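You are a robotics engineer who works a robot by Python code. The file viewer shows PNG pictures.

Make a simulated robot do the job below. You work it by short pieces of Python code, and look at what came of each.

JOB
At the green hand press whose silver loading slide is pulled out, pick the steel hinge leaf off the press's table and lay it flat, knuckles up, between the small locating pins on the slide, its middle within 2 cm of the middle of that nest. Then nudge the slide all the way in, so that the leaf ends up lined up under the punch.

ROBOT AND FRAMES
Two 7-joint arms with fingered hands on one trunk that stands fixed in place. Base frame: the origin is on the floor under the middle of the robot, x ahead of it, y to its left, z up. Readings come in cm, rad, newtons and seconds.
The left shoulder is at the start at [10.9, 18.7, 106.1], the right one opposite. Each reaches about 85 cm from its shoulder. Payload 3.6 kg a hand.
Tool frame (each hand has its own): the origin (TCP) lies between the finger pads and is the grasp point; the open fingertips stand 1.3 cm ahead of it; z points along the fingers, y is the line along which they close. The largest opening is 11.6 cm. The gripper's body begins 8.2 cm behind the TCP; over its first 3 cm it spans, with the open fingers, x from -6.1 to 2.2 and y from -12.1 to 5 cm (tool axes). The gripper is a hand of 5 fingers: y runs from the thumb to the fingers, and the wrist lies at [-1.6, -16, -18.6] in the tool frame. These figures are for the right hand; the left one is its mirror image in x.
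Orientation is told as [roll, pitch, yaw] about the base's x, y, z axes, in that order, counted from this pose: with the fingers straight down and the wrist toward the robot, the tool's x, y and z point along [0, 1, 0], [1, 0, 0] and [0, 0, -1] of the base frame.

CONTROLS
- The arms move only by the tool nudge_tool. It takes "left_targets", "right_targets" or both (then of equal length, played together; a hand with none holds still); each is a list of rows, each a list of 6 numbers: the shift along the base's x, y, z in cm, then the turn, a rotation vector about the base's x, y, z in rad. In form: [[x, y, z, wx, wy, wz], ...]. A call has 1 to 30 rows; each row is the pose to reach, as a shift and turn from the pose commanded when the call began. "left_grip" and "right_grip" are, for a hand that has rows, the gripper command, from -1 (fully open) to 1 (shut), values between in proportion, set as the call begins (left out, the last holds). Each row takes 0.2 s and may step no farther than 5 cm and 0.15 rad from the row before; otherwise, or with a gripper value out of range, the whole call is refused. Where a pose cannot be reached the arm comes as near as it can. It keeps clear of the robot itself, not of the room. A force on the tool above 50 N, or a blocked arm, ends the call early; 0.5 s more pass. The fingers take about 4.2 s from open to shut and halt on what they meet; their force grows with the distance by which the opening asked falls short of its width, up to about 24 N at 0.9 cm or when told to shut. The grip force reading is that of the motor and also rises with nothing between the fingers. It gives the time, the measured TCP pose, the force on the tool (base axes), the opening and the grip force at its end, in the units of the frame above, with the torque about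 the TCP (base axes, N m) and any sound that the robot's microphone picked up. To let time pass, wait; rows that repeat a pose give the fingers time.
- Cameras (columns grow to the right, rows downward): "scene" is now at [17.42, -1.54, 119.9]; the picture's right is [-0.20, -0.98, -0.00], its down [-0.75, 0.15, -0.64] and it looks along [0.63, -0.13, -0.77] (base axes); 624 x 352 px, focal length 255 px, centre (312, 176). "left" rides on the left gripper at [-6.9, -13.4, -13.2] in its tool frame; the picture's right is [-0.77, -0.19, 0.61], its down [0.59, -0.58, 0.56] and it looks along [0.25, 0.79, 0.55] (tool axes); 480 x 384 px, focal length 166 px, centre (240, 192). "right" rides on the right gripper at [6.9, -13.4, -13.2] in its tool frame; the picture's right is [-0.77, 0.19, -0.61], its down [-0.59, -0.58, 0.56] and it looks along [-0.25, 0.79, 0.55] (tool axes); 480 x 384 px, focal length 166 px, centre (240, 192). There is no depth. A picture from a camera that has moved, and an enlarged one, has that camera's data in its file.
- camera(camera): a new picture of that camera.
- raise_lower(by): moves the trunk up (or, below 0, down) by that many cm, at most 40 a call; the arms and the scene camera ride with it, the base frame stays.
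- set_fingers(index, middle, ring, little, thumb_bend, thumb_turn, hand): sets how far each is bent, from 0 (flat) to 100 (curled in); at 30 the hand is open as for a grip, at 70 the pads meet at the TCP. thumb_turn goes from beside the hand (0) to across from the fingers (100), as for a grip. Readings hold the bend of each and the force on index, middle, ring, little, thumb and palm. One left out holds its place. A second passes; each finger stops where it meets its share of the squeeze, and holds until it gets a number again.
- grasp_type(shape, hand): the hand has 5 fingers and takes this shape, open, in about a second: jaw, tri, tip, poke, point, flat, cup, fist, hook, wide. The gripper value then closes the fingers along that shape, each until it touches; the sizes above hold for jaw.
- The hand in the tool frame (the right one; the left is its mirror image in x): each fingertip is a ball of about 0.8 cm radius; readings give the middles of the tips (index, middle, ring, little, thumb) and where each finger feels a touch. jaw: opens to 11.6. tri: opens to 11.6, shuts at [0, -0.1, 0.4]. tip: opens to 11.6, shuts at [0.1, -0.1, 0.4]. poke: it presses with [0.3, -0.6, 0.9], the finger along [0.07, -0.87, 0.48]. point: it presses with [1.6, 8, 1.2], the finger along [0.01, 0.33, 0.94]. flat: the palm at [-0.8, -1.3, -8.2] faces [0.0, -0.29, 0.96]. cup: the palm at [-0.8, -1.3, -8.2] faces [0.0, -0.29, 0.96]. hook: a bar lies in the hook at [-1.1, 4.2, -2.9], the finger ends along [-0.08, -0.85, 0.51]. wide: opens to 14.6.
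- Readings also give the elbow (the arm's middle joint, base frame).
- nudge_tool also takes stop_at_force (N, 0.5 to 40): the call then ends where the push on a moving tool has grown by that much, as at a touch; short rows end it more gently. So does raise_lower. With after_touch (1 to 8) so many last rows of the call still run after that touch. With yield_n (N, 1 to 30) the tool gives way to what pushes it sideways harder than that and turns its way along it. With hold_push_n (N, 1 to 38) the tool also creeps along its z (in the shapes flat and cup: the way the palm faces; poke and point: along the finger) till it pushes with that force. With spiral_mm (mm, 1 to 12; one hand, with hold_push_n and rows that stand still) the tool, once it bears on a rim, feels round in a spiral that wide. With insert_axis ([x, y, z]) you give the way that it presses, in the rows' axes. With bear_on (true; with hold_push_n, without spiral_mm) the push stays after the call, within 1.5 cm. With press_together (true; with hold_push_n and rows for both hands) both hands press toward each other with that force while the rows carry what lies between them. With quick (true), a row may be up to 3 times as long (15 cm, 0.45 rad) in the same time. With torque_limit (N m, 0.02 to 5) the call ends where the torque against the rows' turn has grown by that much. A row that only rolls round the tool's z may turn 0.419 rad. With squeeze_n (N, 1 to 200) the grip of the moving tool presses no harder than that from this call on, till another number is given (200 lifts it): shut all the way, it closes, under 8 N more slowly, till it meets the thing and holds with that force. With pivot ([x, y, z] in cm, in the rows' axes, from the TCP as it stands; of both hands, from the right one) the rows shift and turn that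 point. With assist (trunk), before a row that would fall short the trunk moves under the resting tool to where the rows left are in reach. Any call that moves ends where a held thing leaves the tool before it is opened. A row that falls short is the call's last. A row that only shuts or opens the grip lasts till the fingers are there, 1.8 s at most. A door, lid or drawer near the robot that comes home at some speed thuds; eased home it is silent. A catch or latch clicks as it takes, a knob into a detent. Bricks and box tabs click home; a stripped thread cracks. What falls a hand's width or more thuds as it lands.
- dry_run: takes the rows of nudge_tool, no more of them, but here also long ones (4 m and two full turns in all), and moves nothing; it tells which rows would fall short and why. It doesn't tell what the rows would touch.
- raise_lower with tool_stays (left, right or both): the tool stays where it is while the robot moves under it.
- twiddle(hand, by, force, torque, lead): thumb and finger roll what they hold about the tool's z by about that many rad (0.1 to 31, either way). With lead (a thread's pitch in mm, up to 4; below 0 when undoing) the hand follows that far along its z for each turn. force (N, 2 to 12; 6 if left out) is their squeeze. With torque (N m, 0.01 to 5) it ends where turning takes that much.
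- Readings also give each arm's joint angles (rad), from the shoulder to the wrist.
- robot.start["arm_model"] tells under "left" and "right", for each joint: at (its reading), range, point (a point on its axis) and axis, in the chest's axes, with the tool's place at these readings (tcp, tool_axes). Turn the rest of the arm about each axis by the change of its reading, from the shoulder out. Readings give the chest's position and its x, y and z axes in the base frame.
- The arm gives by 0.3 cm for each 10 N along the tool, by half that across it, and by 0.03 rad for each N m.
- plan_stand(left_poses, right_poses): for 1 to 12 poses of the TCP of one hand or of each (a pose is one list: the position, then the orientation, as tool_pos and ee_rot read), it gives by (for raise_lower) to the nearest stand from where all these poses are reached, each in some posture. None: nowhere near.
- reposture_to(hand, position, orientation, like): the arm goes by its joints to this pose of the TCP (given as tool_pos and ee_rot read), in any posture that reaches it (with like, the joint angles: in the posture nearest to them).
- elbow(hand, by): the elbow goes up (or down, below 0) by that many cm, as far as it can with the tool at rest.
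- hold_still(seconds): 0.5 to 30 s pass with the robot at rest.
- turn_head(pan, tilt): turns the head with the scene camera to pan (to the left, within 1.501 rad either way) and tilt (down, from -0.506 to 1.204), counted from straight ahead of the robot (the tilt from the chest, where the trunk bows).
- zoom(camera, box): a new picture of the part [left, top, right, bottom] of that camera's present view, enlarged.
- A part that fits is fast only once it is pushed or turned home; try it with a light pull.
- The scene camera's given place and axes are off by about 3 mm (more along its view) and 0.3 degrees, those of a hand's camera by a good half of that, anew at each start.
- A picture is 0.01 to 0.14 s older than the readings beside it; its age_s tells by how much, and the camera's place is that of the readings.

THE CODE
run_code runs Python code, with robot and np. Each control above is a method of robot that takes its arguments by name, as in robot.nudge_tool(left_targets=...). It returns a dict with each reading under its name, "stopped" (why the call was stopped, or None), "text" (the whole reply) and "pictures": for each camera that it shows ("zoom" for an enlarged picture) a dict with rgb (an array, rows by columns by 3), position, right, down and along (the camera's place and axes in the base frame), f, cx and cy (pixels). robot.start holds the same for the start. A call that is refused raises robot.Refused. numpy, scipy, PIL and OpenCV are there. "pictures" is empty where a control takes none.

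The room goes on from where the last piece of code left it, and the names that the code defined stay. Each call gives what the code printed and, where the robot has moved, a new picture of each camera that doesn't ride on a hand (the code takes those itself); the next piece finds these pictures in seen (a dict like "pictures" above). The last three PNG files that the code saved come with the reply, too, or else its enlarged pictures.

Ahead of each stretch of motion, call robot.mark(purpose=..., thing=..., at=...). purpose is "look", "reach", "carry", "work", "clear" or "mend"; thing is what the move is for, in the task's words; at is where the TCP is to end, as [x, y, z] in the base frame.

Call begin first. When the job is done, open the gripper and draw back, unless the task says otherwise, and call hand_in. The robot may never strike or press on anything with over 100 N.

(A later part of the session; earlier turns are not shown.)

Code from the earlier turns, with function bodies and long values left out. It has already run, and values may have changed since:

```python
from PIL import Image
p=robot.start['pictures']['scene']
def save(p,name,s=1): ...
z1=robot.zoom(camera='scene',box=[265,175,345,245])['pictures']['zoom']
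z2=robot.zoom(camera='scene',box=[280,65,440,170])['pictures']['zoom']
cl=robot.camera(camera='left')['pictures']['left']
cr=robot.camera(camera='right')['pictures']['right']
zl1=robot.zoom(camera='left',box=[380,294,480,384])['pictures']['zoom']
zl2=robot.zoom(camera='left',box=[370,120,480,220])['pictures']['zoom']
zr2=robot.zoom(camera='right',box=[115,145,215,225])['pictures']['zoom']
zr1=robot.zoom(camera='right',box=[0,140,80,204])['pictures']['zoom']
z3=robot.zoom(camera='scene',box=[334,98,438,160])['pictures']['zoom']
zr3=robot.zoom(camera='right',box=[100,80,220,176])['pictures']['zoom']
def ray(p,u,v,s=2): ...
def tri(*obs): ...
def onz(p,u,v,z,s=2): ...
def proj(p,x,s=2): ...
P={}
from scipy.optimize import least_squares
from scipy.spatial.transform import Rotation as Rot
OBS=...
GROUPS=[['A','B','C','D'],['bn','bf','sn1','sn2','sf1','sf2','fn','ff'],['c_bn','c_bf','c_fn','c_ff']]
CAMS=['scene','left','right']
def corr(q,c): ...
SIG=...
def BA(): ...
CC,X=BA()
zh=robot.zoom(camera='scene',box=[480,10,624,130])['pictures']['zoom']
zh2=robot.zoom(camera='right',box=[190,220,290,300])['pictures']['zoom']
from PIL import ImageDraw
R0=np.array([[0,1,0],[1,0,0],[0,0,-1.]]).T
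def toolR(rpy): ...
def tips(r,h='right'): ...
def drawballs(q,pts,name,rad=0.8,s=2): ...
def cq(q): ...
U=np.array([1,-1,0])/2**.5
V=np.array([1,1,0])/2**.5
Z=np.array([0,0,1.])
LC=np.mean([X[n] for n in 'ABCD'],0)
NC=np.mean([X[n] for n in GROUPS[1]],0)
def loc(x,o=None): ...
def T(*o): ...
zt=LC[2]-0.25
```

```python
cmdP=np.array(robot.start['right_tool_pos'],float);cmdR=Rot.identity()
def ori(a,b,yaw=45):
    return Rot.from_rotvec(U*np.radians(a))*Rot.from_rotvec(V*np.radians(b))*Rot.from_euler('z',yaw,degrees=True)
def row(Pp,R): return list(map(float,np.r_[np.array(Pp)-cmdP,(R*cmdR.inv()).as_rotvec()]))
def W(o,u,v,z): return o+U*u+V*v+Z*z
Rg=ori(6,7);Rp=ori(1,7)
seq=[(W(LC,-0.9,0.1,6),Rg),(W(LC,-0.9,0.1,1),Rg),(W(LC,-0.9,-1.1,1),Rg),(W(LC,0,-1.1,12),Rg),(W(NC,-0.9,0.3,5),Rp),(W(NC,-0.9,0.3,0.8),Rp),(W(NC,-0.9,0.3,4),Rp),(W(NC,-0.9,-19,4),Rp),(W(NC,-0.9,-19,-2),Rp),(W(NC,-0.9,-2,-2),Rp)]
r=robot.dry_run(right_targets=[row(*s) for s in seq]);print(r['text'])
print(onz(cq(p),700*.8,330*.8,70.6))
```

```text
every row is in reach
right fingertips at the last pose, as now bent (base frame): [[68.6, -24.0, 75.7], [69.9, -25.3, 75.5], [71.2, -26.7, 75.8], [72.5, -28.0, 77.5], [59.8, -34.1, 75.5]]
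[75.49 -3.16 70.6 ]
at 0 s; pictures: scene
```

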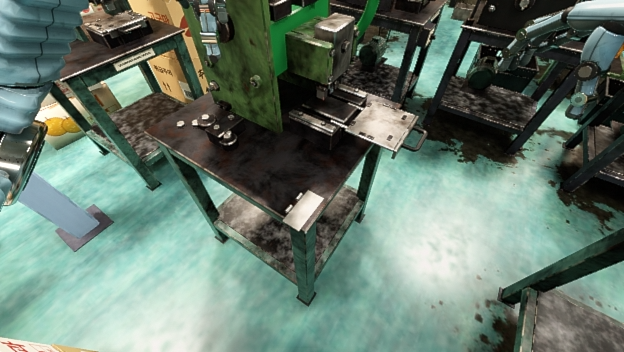

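```python
from scipy.spatial.transform import Slerp
from math import comb
def path(P1,R1,n,ctrl=(),ease=True):
    pts=np.array([cmdP]+list(ctrl)+[P1],float);k=len(pts)-1
    tt=np.linspace(0,1,400);B=sum(comb(k,i)*np.outer(tt**i*(1-tt)**(k-i),pts[i]) for i in range(k+1))
    L=np.r_[0,np.cumsum(np.linalg.norm(np.diff(B,axis=0),axis=1))];L=L/L[-1] if L[-1]>1e-9 else tt
    sl=Slerp([0,1],Rot.concatenate([cmdR,R1]));rows=[]
    for i in range(1,n+1):
        t=i/n;s=(1-np.cos(np.pi*t))/2 if ease else t
        rows.append(row([np.interp(s,L,B[:,j]) for j in range(3)],sl(min(s,1))))
    return rows
def show(r):
    print('stopped:',r['stopped'])
    for k in r:
        if k.startswith('right_') or k in('time','left_tool_pos','chest position') or 'sound' in k: print(k,r[k])
    print('tips (leaf frame)\n',np.array([loc(t) for t in tips(r)]))
LOG=[]
def go(rows,**kw):
    global cmdP,cmdR
    r=robot.nudge_tool(right_targets=rows,**kw)
    if r['stopped'] is None:
        cmdP=cmdP+np.array(rows[-1][:3]);cmdR=Rot.from_rotvec(rows[-1][3:])*cmdR
    else:
        cmdP=np.array(r['right_tool_pos'],float);cmdR=Rot.from_euler('xyz',r['right_ee_rot'])
    LOG.append(r);return r
def gv(w): return 1-2*w/11.6
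tgt=W(LC,-0.9,0.1,4.5)
rows=path(tgt,Rg,16,ctrl=[[45,-12,90]])
print(robot.dry_run(right_targets=rows)['text'])
robot.mark(purpose='reach',thing='steel hinge leaf',at=list(map(float,tgt)))
r=go(rows,right_grip=gv(7.8));show(r);print(cmdP,cmdR.as_euler('xyz'))
def cam(c):
    q=robot.camera(camera=c)['pictures'][c];q['cam']=c;return q
def zoomat(c,x,w):
    q=cam(c);u,v=proj(q,x,1);H,Wd=q['rgb'].shape[:2];h=w*H/Wd
    l=float(np.clip(u-w/2,0,Wd-w));t=float(np.clip(v-h/2,0,H-h))
    z=robot.zoom(camera=c,box=[int(l),int(t),int(l+w),int(t+h)])['pictures']['zoom'];z['cam']=c;return z
a_r=zoomat('right',LC,110);a_s=zoomat('scene',LC+[0,0,2],120);a_l=zoomat('left',LC+[0,0,2],110)
for q,n in((a_r,'a_r'),(a_s,'a_s'),(a_l,'a_l')): drawballs(q,tips(r),n+'.png')
```

```text
every row is in reach
right fingertips at the last pose, as now bent (base frame): [[51.4, 0.8, 75.7], [52.8, -0.6, 75.4], [54.1, -1.9, 75.7], [55.2, -3.3, 77.5], [42.7, -9.2, 74.3]]
stopped: None
time 3.9
left_tool_pos [60.92, 5.01, 103.79]
right_tool_pos [47.4, -4.53, 75.35]
right_ee_rot [0.12, -0.102, 0.782]
right_ft_force [-0.6, 1.0, 0.0]
right_torque [0.01, 0.0, 0.01]
right_width 7.88
right_grasp_force 0.0
right_shape jaw
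right_bend [43.0, 43.0, 43.0, 43.0, 43.0, 99.0]
right_finger forces [0.0, 0.0, 0.1, 0.1, 0.0, 0.0]
right_fingertips [[0.82, 4.63, 0.5], [-0.96, 4.7, 0.5], [-2.68, 4.83, 0.04], [-4.39, 4.98, -1.79], [0.0, -4.79, 0.49]]
right_joint angles [0.574, 1.052, -0.625, 2.272, 0.817, -0.777, 0.429]
right_elbow [21.36, -43.82, 89.87]
chest position [6.65, -0.02, 105.04]
tips (leaf frame)
 [[-1.92  4.81  4.63]
 [-0.15  4.89  4.43]
 [ 1.61  4.99  4.69]
 [ 3.53  4.97  6.31]
 [-1.14 -4.56  3.59]]
[47.47 -4.68 75.29] [ 0.12 -0.1   0.79]
at 4 s; pictures: scene, a_r.png, a_s.png, a_l.png
```

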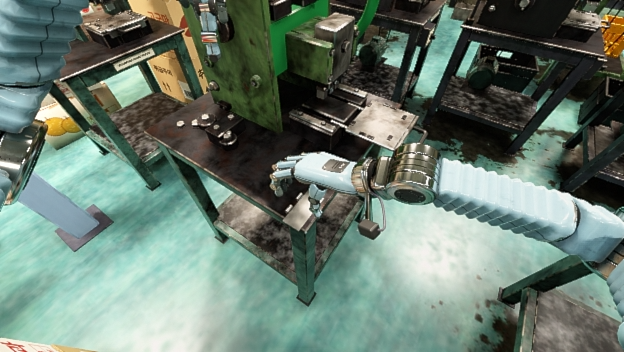

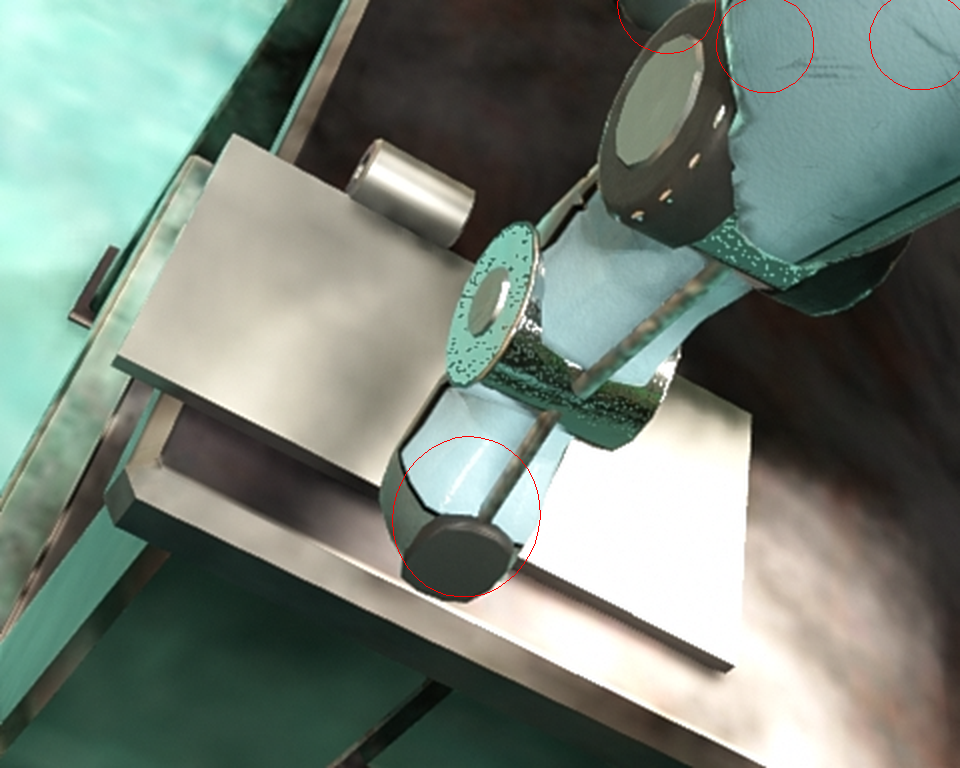

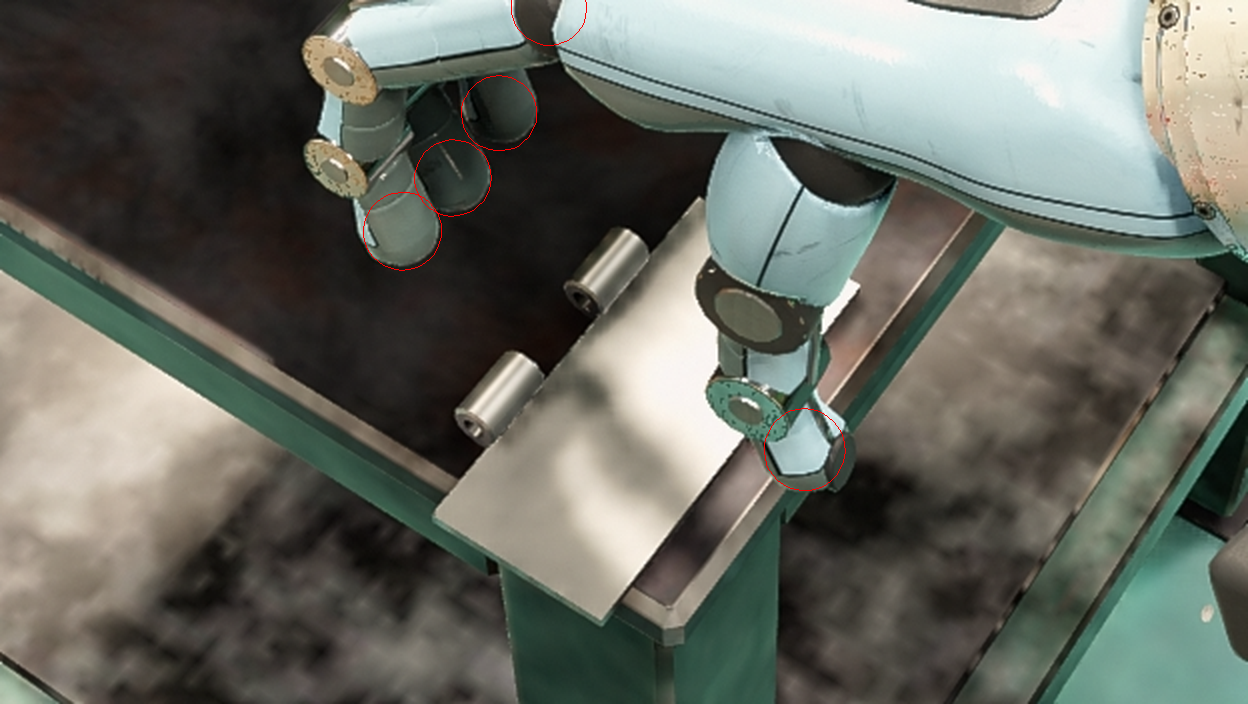

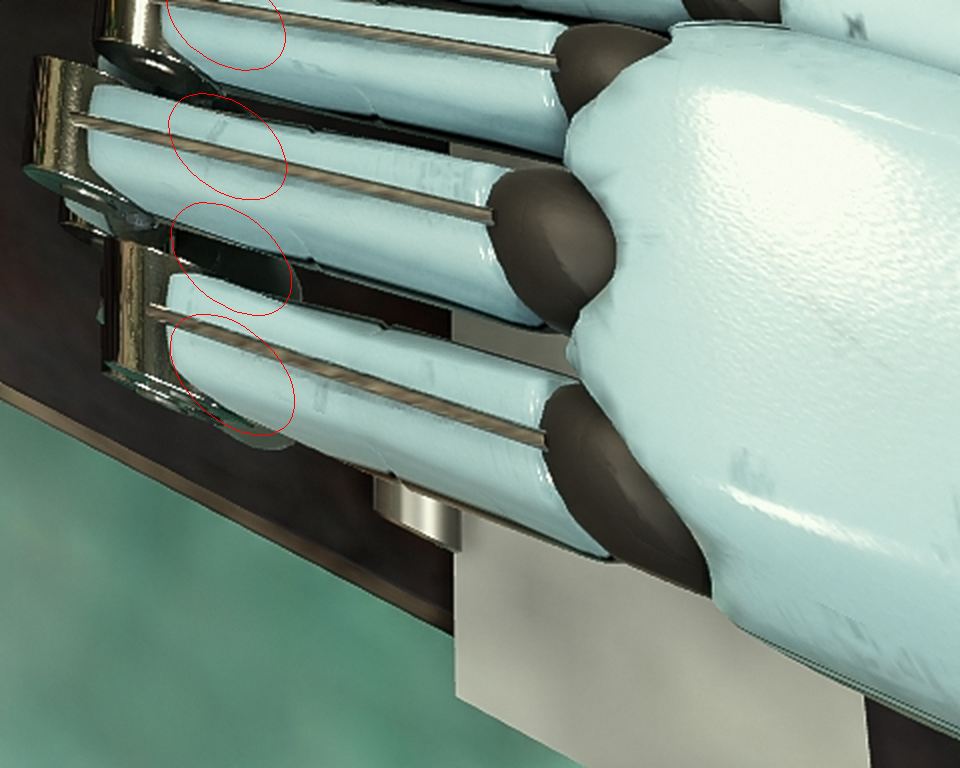

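```python
new=dict(D=[(a_r,234,133),(a_s,433,516)],C=[(a_r,116,355),(a_s,601,619)],B=[(a_r,734,667),(a_s,860,285)],A=[(a_r,752,414),(a_s,699,197)])
for n,o in new.items():
    print(n,[proj(cq(q),X[n])-[u,v] for q,u,v in o], T(*o))
Rt=toolR(r['right_ee_rot']);print('cam in tool',Rt.T@(a_r['position']-r['right_tool_pos']), toolR(robot.start['right_ee_rot']).T@(cr['position']-robot.start['right_tool_pos']))
X0=dict(X);CC0=dict(CC)
for n,o in new.items(): OBS[n]=OBS[n]+o
CC,X=BA()
print('len',np.linalg.norm(X['A']-X['D']),np.linalg.norm(X['B']-X['C']),'wid',np.linalg.norm(X['A']-X['B']),np.linalg.norm(X['C']-X['D']))
for zz in (0.2,0.25,0.3): print(zz,proj(cq(a_r),X['C']-[0,0,zz])-proj(cq(a_r),X['C']))
```

```text
D [array([4.74, 1.42]), array([-0.71, -1.09])] (array([45.98, -0.35, 70.86]), [0.02, 0.02])
C [array([6.77, 0.25]), array([0.19, 0.98])] (array([42.94, -3.41, 70.85]), [0.05, 0.05])
B [array([11.45,  5.2 ]), array([1.01, 0.72])] (array([ 49.98, -10.37,  70.74]), [0.08, 0.08])
A [array([5.87, 4.46]), array([0.38, 1.23])] (array([53.03, -7.3 , 70.85]), [0.06, 0.06])
cam in tool [  6.9  -13.23 -13.2 ] [  7.08 -13.43 -13.2 ]
cost 12.938189378352662 136
scene [-0.34  0.12  0.08] [-0.18 -0.16 -0.1 ]
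left [-0.02  0.02 -0.26] [-0.07 -0.01  0.18]
right [0.06 0.   0.18] [-0.02  0.11  0.04]
A [53.15 -7.27 70.63] [0.18 0.14 0.22]
B [ 50.04 -10.37  70.61] [0.17 0.13 0.22]
D [46.11 -0.24 70.61] [0.16 0.16 0.22]
C [43.01 -3.35 70.61] [0.15 0.14 0.22]
bn [ 66.96 -21.69  77.76] [0.22 0.14 0.21]
bf [ 73.81 -28.53  77.76] [0.24 0.16 0.21]
sn1 [ 62.41 -22.77  77.75] [0.2  0.14 0.21]
sn2 [ 60.88 -24.29  77.75] [0.2  0.14 0.21]
sf1 [ 72.75 -33.09  77.76] [0.24 0.16 0.21]
sf2 [ 71.22 -34.59  77.76] [0.23 0.16 0.21]
fn [ 59.8  -28.85  77.76] [0.19 0.13 0.21]
ff [ 66.64 -35.67  77.76] [0.21 0.15 0.21]
c_bn [ 65.28 -19.53  77.27] [0.21 0.14 0.21]
c_bf [ 76.05 -30.31  77.28] [0.25 0.17 0.21]
c_fn [ 56.31 -28.4   77.29] [0.18 0.13 0.21]
c_ff [ 67.19 -39.17  77.27] [0.22 0.16 0.22]
tab_far [ 81.45 -43.12  70.46] [0.3  0.21 0.27]
len 9.944909009780195 9.941780924558625 wid 4.388581066008041 4.390511241536893
0.2 [-5.49  7.92]
0.25 [-6.85  9.89]
0.3 [-8.21 11.85]
at 4 s; pictures: none, as the robot has not moved
```

```python
LC=np.mean([X[n] for n in 'ABCD'],0);NC=np.mean([X[n] for n in GROUPS[1]],0);print(LC,NC)
cmdP=cmdP+[0,0.15,0.05]
t1=W(LC,-0.75,0.05,0);t1[2]=cmdP[2]-3.5
rows=path(t1,Rg,8)+[row(t1-[0,0,0.1*i],Rg) for i in range(1,11)]
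robot.mark(purpose='reach',thing='steel hinge leaf',at=list(map(float,t1-[0,0,0.6])))
r=go(rows,stop_at_force=2.5);show(r);print(r['text'][:300])
b_r=zoomat('right',LC,130);b_s=zoomat('scene',LC+[0,0,1],104)
for q,n in((b_r,'b_r'),(b_s,'b_s')): drawballs(q,tips(r),n+'.png')
```

```text
[48.08 -5.31 70.61] [ 66.81 -28.69  77.76]
stopped: stopped in row 18 (right hand): the force on the tool changed by as much as was asked; the commanded pose now lies on the row's line, as far along as the tool got
time 8.4
left_tool_pos [60.91, 5.02, 103.78]
right_tool_pos [47.65, -4.82, 70.92]
right_ee_rot [0.121, -0.102, 0.791]
right_ft_force [-1.2, 0.2, 1.7]
right_torque [0.03, -0.09, 0.01]
right_width 7.85
right_grasp_force 0.0
right_shape jaw
right_bend [43.0, 43.0, 43.0, 43.0, 43.0, 99.0]
right_finger forces [0.1, 1.8, 0.0, 0.1, 0.1, 0.1]
right_fingertips [[0.82, 4.63, 0.5], [-1.04, 4.68, 0.42], [-2.68, 4.83, 0.04], [-4.39, 4.98, -1.79], [0.0, -4.79, 0.49]]
right_touch [None, [-1.41, 4.58, 1.24], None, None, None]
right_joint angles [0.524, 1.016, -0.681, 2.18, 0.782, -0.674, 0.349]
right_elbow [20.73, -43.6, 88.25]
chest position [6.64, -0.02, 105.04]
tips (leaf frame)
 [[-1.55  4.68  0.38]
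 [ 0.31  4.76  0.24]
 [ 1.98  4.9   0.44]
 [ 3.9   4.89  2.05]
 [-0.68 -4.67 -0.66]]
time: 8.4
left_tool_pos: [60.91, 5.02, 103.78]
left_ee_rot: [-0.002, 0.0, 0.001]
left_ft_force: [0.8, -0.1, 0.0]
left_torque: [0.02, -0.02, 0.01]
left_width: 11.56
left_grasp_force: 0.0
left_shape: jaw
left_bend: [30.0, 30.0, 30.0, 30.0, 30.0, 98.0]
left_finger forces: [0.1, 0.0, 0.1, 0.0, 0.0, 0.0]
at 8 s; pictures: scene, b_r.png, b_s.png
```

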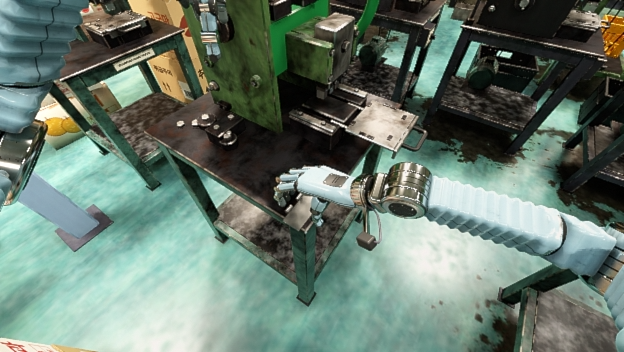

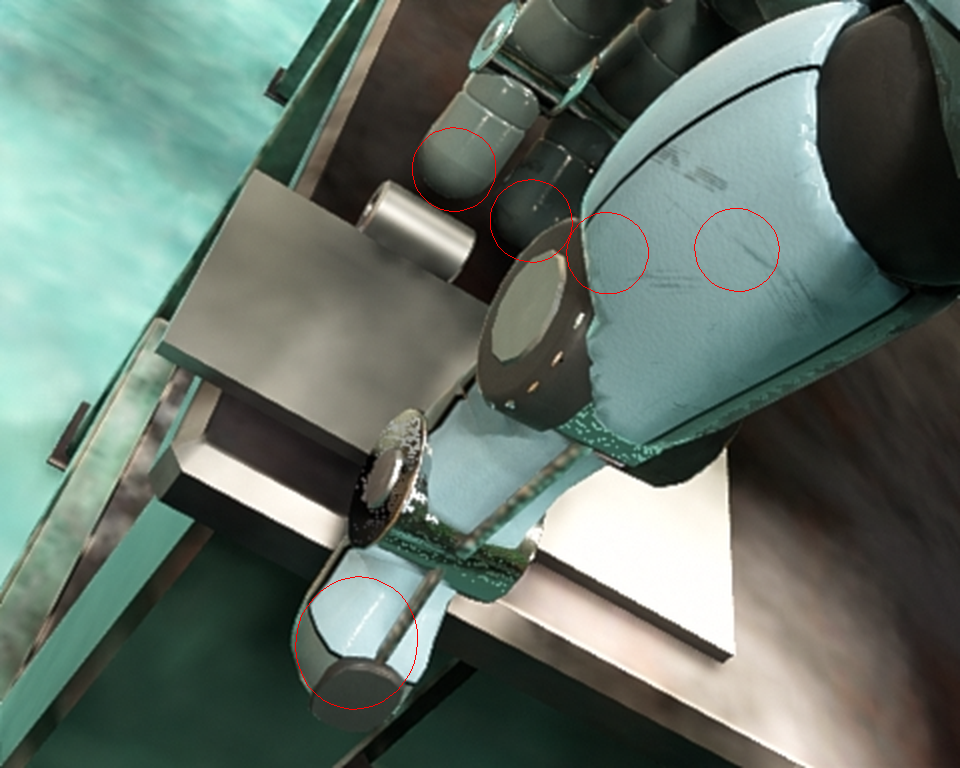

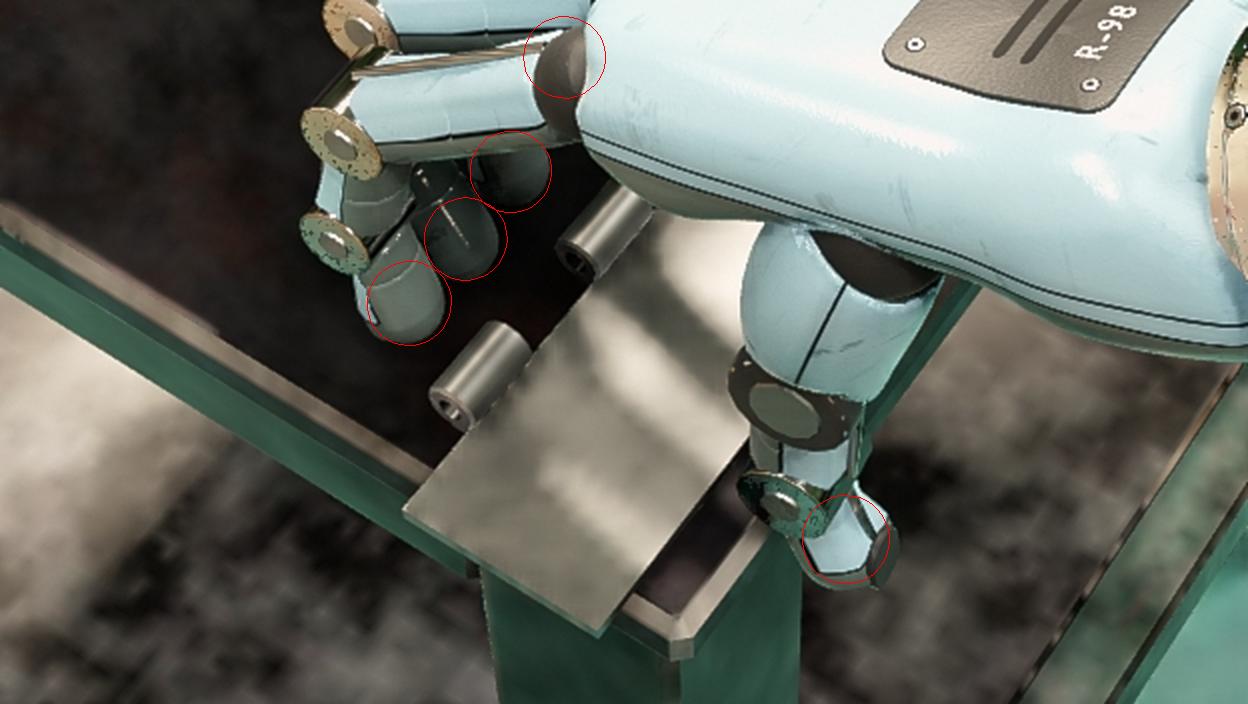

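```python
cmdP=np.array([t1[0],t1[1],70.9]);cmdR=Rg
t2=cmdP-V*1.05+Z*0.27
rows=path(t2,Rg,3,ease=False);rows+= [rows[-1]]*5
robot.mark(purpose='reach',thing='steel hinge leaf',at=list(map(float,t2)))
r=go(rows,right_grip=gv(4.3),squeeze_n=14);show(r)
c_r=zoomat('right',LC-V,130);c_s=zoomat('scene',LC+[0,0,1],104)
for q,n in((c_r,'c_r'),(c_s,'c_s')): drawballs(q,tips(r),n+'.png')
```

```text
stopped: None
time 10.3
left_tool_pos [60.9, 5.02, 103.78]
right_tool_pos [46.76, -5.48, 71.43]
right_ee_rot [0.121, -0.099, 0.791]
right_ft_force [-0.1, -0.4, 4.5]
right_mean force [-0.71, -0.45, 2.37]
right_torque [-0.1, 0.1, -0.02]
right_width 4.58
right_grasp_force 4.9
right_shape jaw
right_bend [53.0, 55.0, 54.0, 58.0, 54.0, 100.0]
right_finger forces [4.6, 0.0, 1.2, 0.0, 6.4, 0.0]
right_fingertips [[1.04, 3.15, 0.48], [-1.07, 2.9, 0.53], [-2.87, 3.22, -0.02], [-4.35, 2.95, -1.66], [-0.05, -3.22, 0.55]]
right_touch [[0.88, 2.71, 0.44], None, [-2.83, 2.6, 0.09], None, [-0.1, -2.71, 0.89]]
right_joint angles [0.501, 1.051, -0.665, 2.213, 0.791, -0.67, 0.358]
right_elbow [19.8, -44.24, 88.78]
chest position [6.62, -0.02, 105.05]
tips (leaf frame)
 [[-1.92  2.11  0.78]
 [ 0.17  1.9   0.45]
 [ 2.02  2.2   0.81]
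 [ 3.69  1.8   2.23]
 [-0.81 -4.2  -0.05]]
at 10 s; pictures: scene, c_r.png, c_s.png
```

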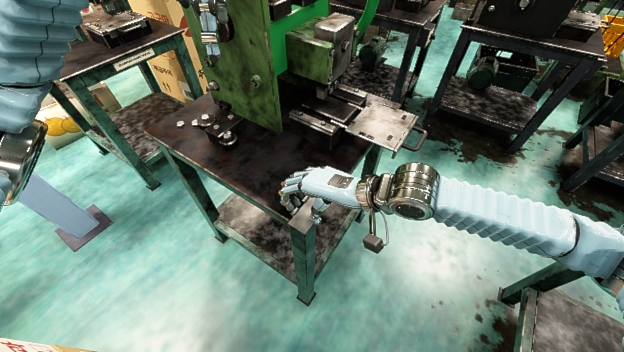

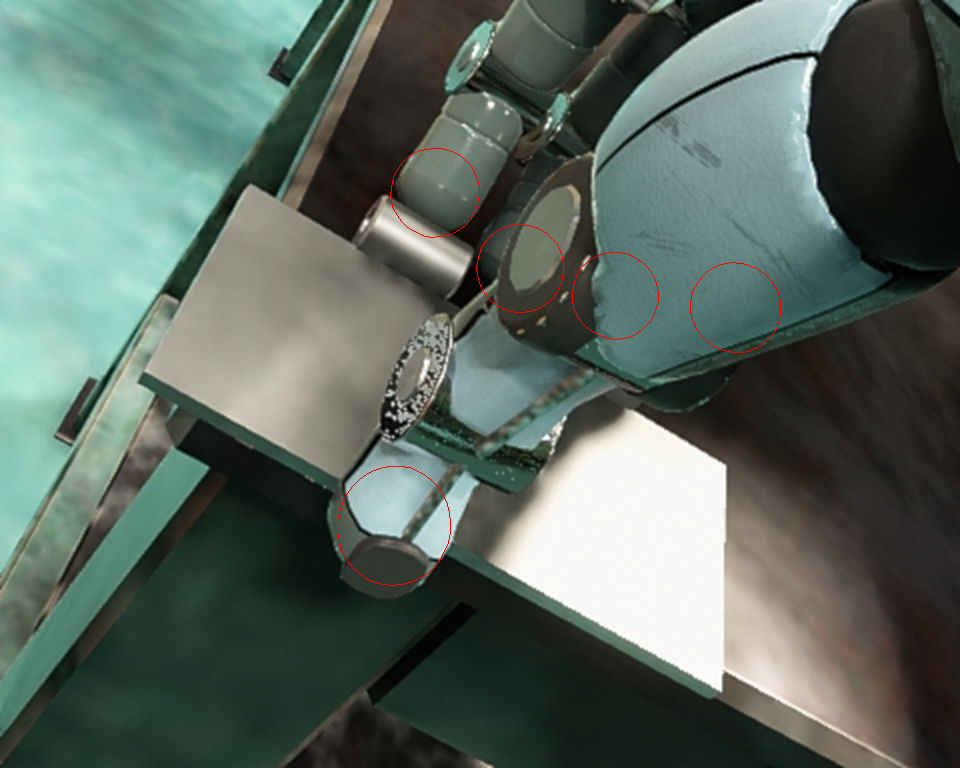

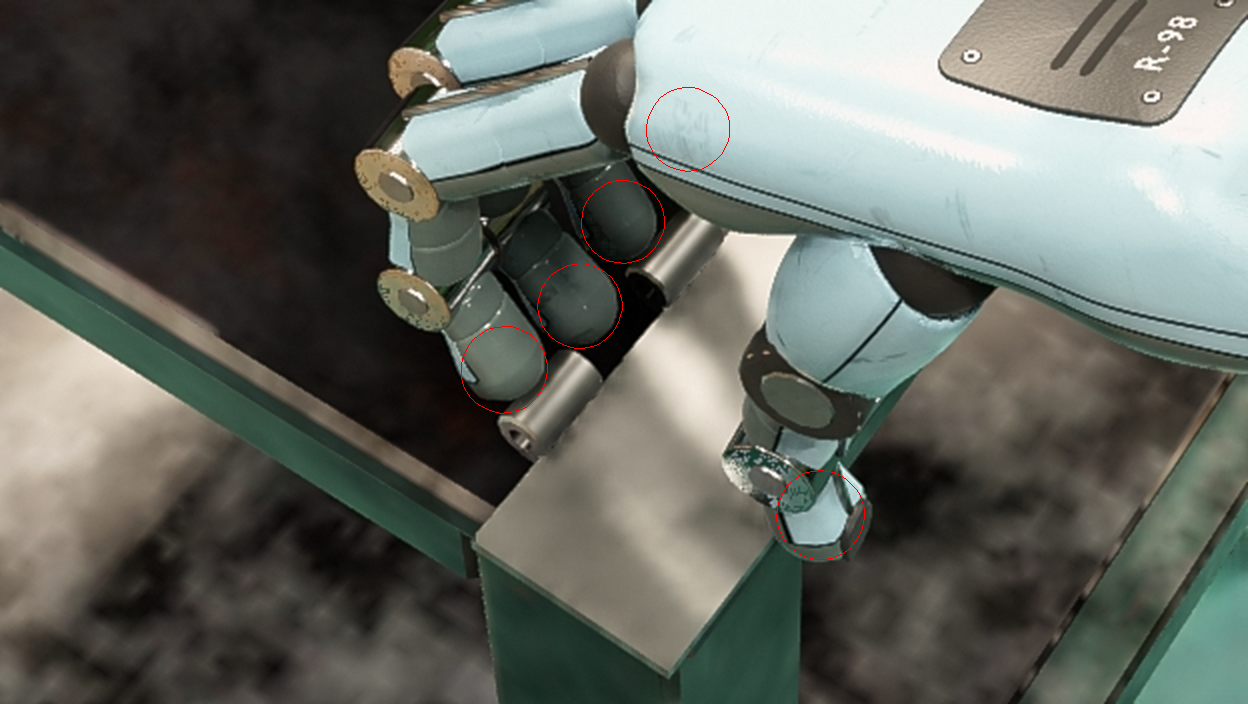

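```python
for nm,new in (('b',dict(D=[(b_r,256,169),(b_s,402,509)],C=[(b_r,161,343),(b_s,597,629)])),('c',dict(D=[(c_r,247,183),(c_s,474,539)],C=[(c_r,144,371),(c_s,668,668)]))):
  for n,o in new.items():
    x,e=T(*o);print(nm,n,loc(x),e)
for n,(u,v) in dict(D=(247,183),C=(144,371),B=(722,691),A=(727,464)).items(): print(n,loc(onz(cq(c_r),u,v,70.5)))
for q,rr in((a_r,LOG[0]),(b_r,LOG[1]),(c_r,LOG[2])):
    Rt=toolR(rr['right_ee_rot']);print('tcp from cam',q['position']-Rt@[6.9,-13.4,-13.2],rr['right_tool_pos'])
d_s=zoomat('scene',LC+[-1,-0.5,0.3],70);save(d_s,'d_s.png',2)
d_r=zoomat('right',tips(r)[4],80);save(d_r,'d_r.png',2)
print(robot.camera(camera='right')['text'])
```

```text
b D [-4.85  2.34 -0.23] [0.04, 0.04]
b C [-4.81 -2.03 -0.38] [0.0, 0.0]
c D [-4.84  0.69  0.02] [0.09, 0.09]
c C [-4.84 -3.6  -0.32] [0.09, 0.09]
D [-4.91  0.77 -0.11]
C [-4.93 -3.86 -0.11]
B [ 5.02 -3.98 -0.11]
A [ 5.29  0.72 -0.11]
tcp from cam [47.52 -4.41 75.37] [47.4, -4.53, 75.35]
tcp from cam [47.62 -4.93 71.1 ] [47.65, -4.82, 70.92]
tcp from cam [46.74 -5.56 71.5 ] [46.76, -5.48, 71.43]
taken
at 10 s; pictures: d_s.png, d_r.png
```

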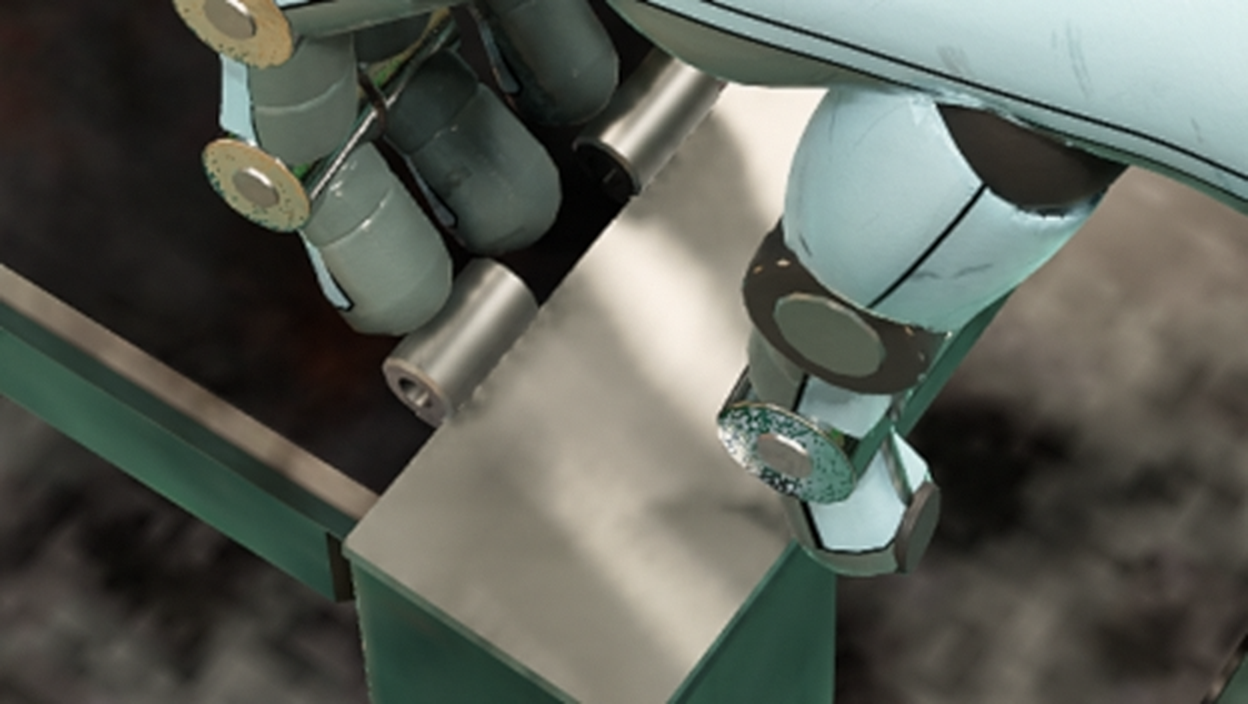

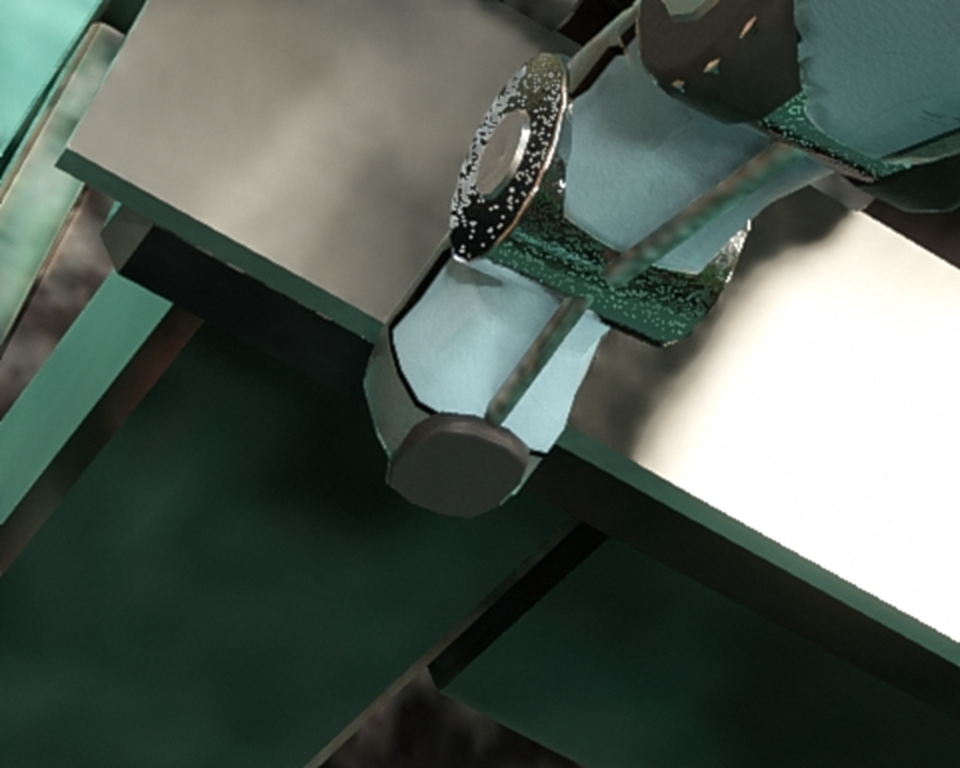

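```python
Rg2=ori(10.5,7)
piv=cmdP+cmdR.apply(R0@np.array([-1,2.9,0.5]))
t3=piv+(Rg2*cmdR.inv()).apply(cmdP-piv)+Z*0.03
print(t3-cmdP)
robot.mark(purpose='mend',thing='steel hinge leaf',at=list(map(float,t3)))
rows=[[0.]*6]+path(t3,Rg2,3)
r=go(rows,right_grip=gv(5.6));show(r)
if r['stopped'] is None and r['right_finger forces'][4]<1.5:
    robot.mark(purpose='reach',thing='steel hinge leaf',at=list(map(float,t3)))
    r=go([[0.]*6],right_grip=gv(4.0));show(r)
e_r=zoomat('right',LC-V,130);e_s=zoomat('scene',LC+[0,0,1],104)
for q,n in((e_r,'e_r'),(e_s,'e_s')): drawballs(q,tips(r),n+'.png')
```

```text
[-0.01 -0.01 -0.2 ]
stopped: None
time 12.9
left_tool_pos [60.92, 5.02, 103.79]
right_tool_pos [46.82, -5.47, 71.2]
right_ee_rot [0.118, -0.18, 0.792]
right_ft_force [-0.7, -0.2, -0.3]
right_torque [-0.02, 0.0, 0.02]
right_width 5.59
right_grasp_force 0.0
right_shape jaw
right_bend [51.0, 51.0, 51.0, 51.0, 51.0, 100.0]
right_finger forces [0.1, 0.0, 0.0, 0.1, 0.5, 0.1]
right_fingertips [[0.92, 3.66, 0.59], [-1.1, 3.6, 0.35], [-2.83, 3.68, -0.02], [-4.42, 3.89, -1.6], [-0.01, -3.68, 0.62]]
right_touch [None, None, None, None, [-0.02, -2.76, 0.34]]
right_joint angles [0.431, 1.047, -0.653, 2.197, 0.752, -0.55, 0.323]
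right_elbow [18.21, -44.24, 88.29]
chest position [6.65, -0.03, 105.04]
tips (leaf frame)
 [[-1.78  2.68  0.77]
 [ 0.25  2.63  0.76]
 [ 2.01  2.69  0.94]
 [ 3.78  2.66  2.33]
 [-0.82 -4.51 -0.68]]
stopped: None
time 14.1
left_tool_pos [60.91, 5.02, 103.79]
right_tool_pos [46.8, -5.49, 71.18]
right_ee_rot [0.118, -0.18, 0.792]
right_ft_force [-0.3, -0.4, 1.5]
right_mean force [-0.33, -0.31, 1.01]
right_torque [0.02, 0.0, 0.01]
right_width 4.87
right_grasp_force 13.8
right_shape jaw
right_bend [52.0, 56.0, 53.0, 57.0, 53.0, 100.0]
right_finger forces [6.9, 0.1, 2.1, 0.1, 10.2, 0.0]
right_fingertips [[0.9, 3.22, 0.41], [-0.98, 2.91, 0.4], [-2.73, 3.28, -0.16], [-4.42, 2.93, -1.7], [0.0, -3.19, 0.48]]
right_touch [[0.85, 2.94, 0.81], None, [-2.85, 2.75, 0.33], None, [-0.05, -2.52, 0.38]]
right_joint angles [0.431, 1.047, -0.651, 2.199, 0.752, -0.552, 0.325]
right_elbow [18.21, -44.24, 88.29]
chest position [6.64, -0.03, 105.04]
tips (leaf frame)
 [[-1.74  2.18  0.85]
 [ 0.13  1.93  0.58]
 [ 1.93  2.24  0.99]
 [ 3.8   1.67  2.24]
 [-0.81 -4.09 -0.47]]
at 14 s; pictures: scene, e_r.png, e_s.png
```

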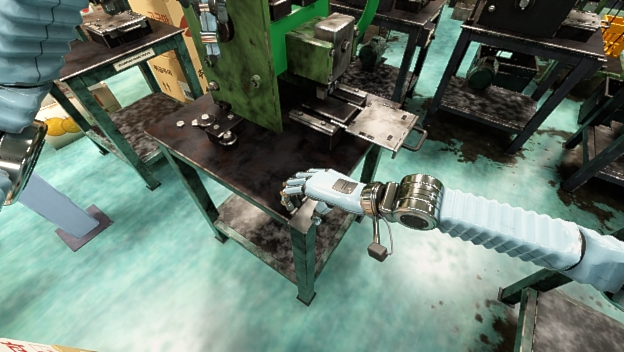

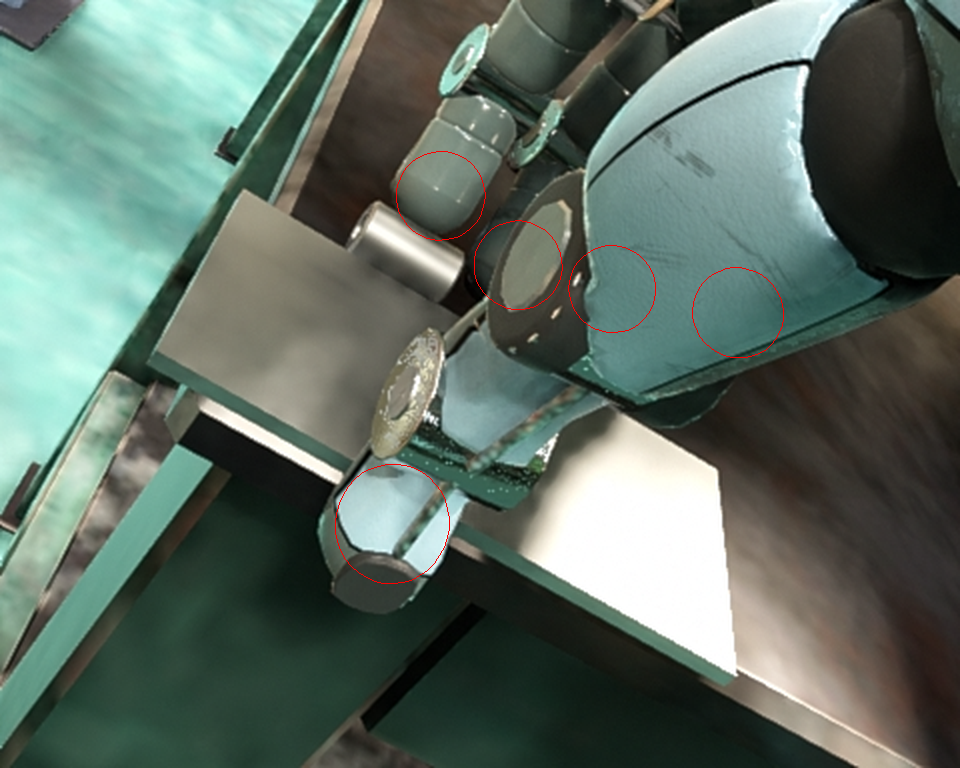

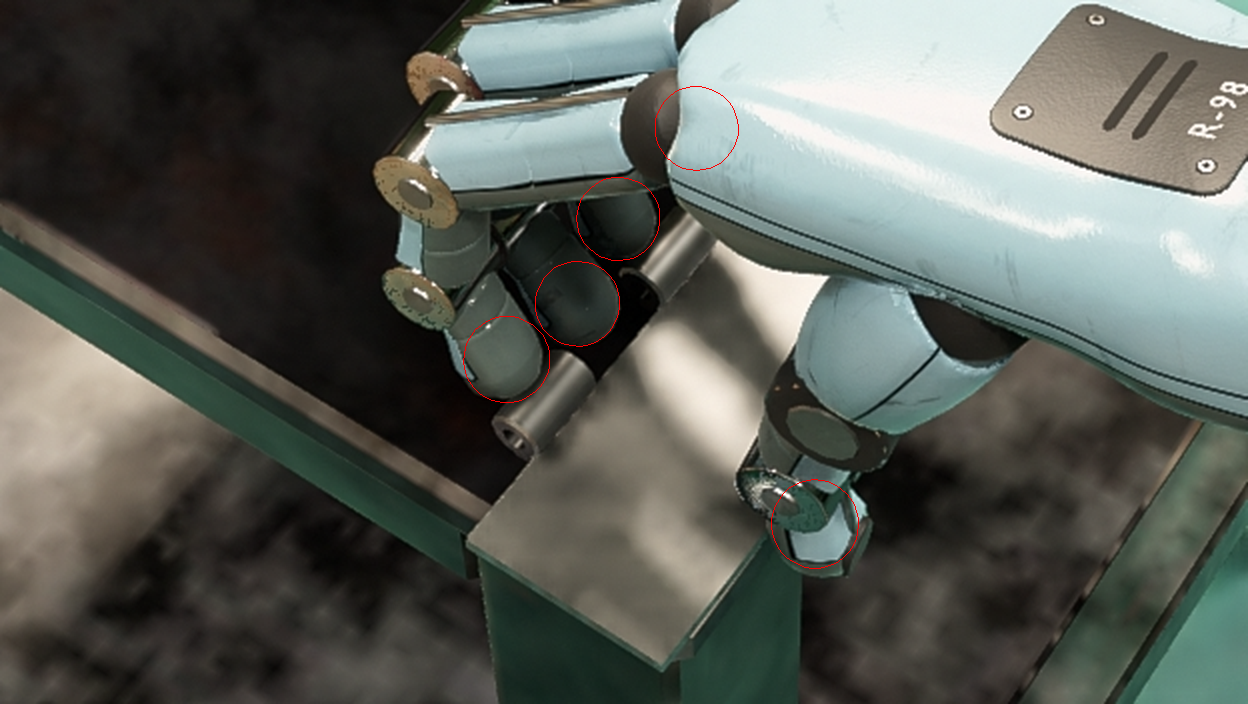

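```python
def rep(d):
    o={}
    for n,ob in d.items():
        x,e=T(*ob);o[n]=loc(x);print(n,o[n],e)
    return o
print('e');E=rep(dict(idx=[(e_s,503,361),(e_r,437,193)],kn=[(e_s,513,436),(e_r,361,226)],D=[(e_s,467,537),(e_r,243,189)],C=[(e_s,659,662),(e_r,155,349)],th=[(e_s,817,530),(e_r,381,535)]))
print('c');E=rep(dict(idx=[(c_s,505,362),(c_r,438,189)],kn=[(c_s,518,436),(c_r,370,221)],th=[(c_s,822,514),(c_r,390,524)]))
print('b');E=rep(dict(idx=[(b_s,406,304),(b_r,455,162)],kn=[(b_s,449,410),(b_r,372,206)],th=[(b_s,846,542),(b_r,358,646)]))
f_s=zoomat('scene',W(LC,-1,1.6,0.6),60);save(f_s,'f_s.png',2)
f_r=zoomat('right',W(LC,-2,1.6,0.6),60);save(f_r,'f_r.png',2)
f_l=zoomat('left',W(LC,-2,1.6,0.6),80);save(f_l,'f_l.png',2)
```

```text
e
idx [-1.81  2.23  0.83] [0.01, 0.01]
kn [-2.66  1.46 -0.06] [0.06, 0.06]
D [-4.76  0.95 -0.28] [0.09, 0.09]
C [-4.81 -3.37 -0.37] [0.08, 0.08]
th [-0.81 -4.12 -0.73] [0.03, 0.03]
c
idx [-1.87  2.14  0.88] [0.05, 0.05]
kn [-2.68  1.29  0.14] [0.04, 0.04]
th [-0.85 -4.24 -0.01] [0.04, 0.04]
b
idx [-1.65  4.66  0.55] [0.02, 0.02]
kn [-2.77  2.81 -0.  ] [0.06, 0.06]
th [-0.64 -4.67 -0.76] [0.03, 0.03]
at 14 s; pictures: f_s.png, f_r.png, f_l.png
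```

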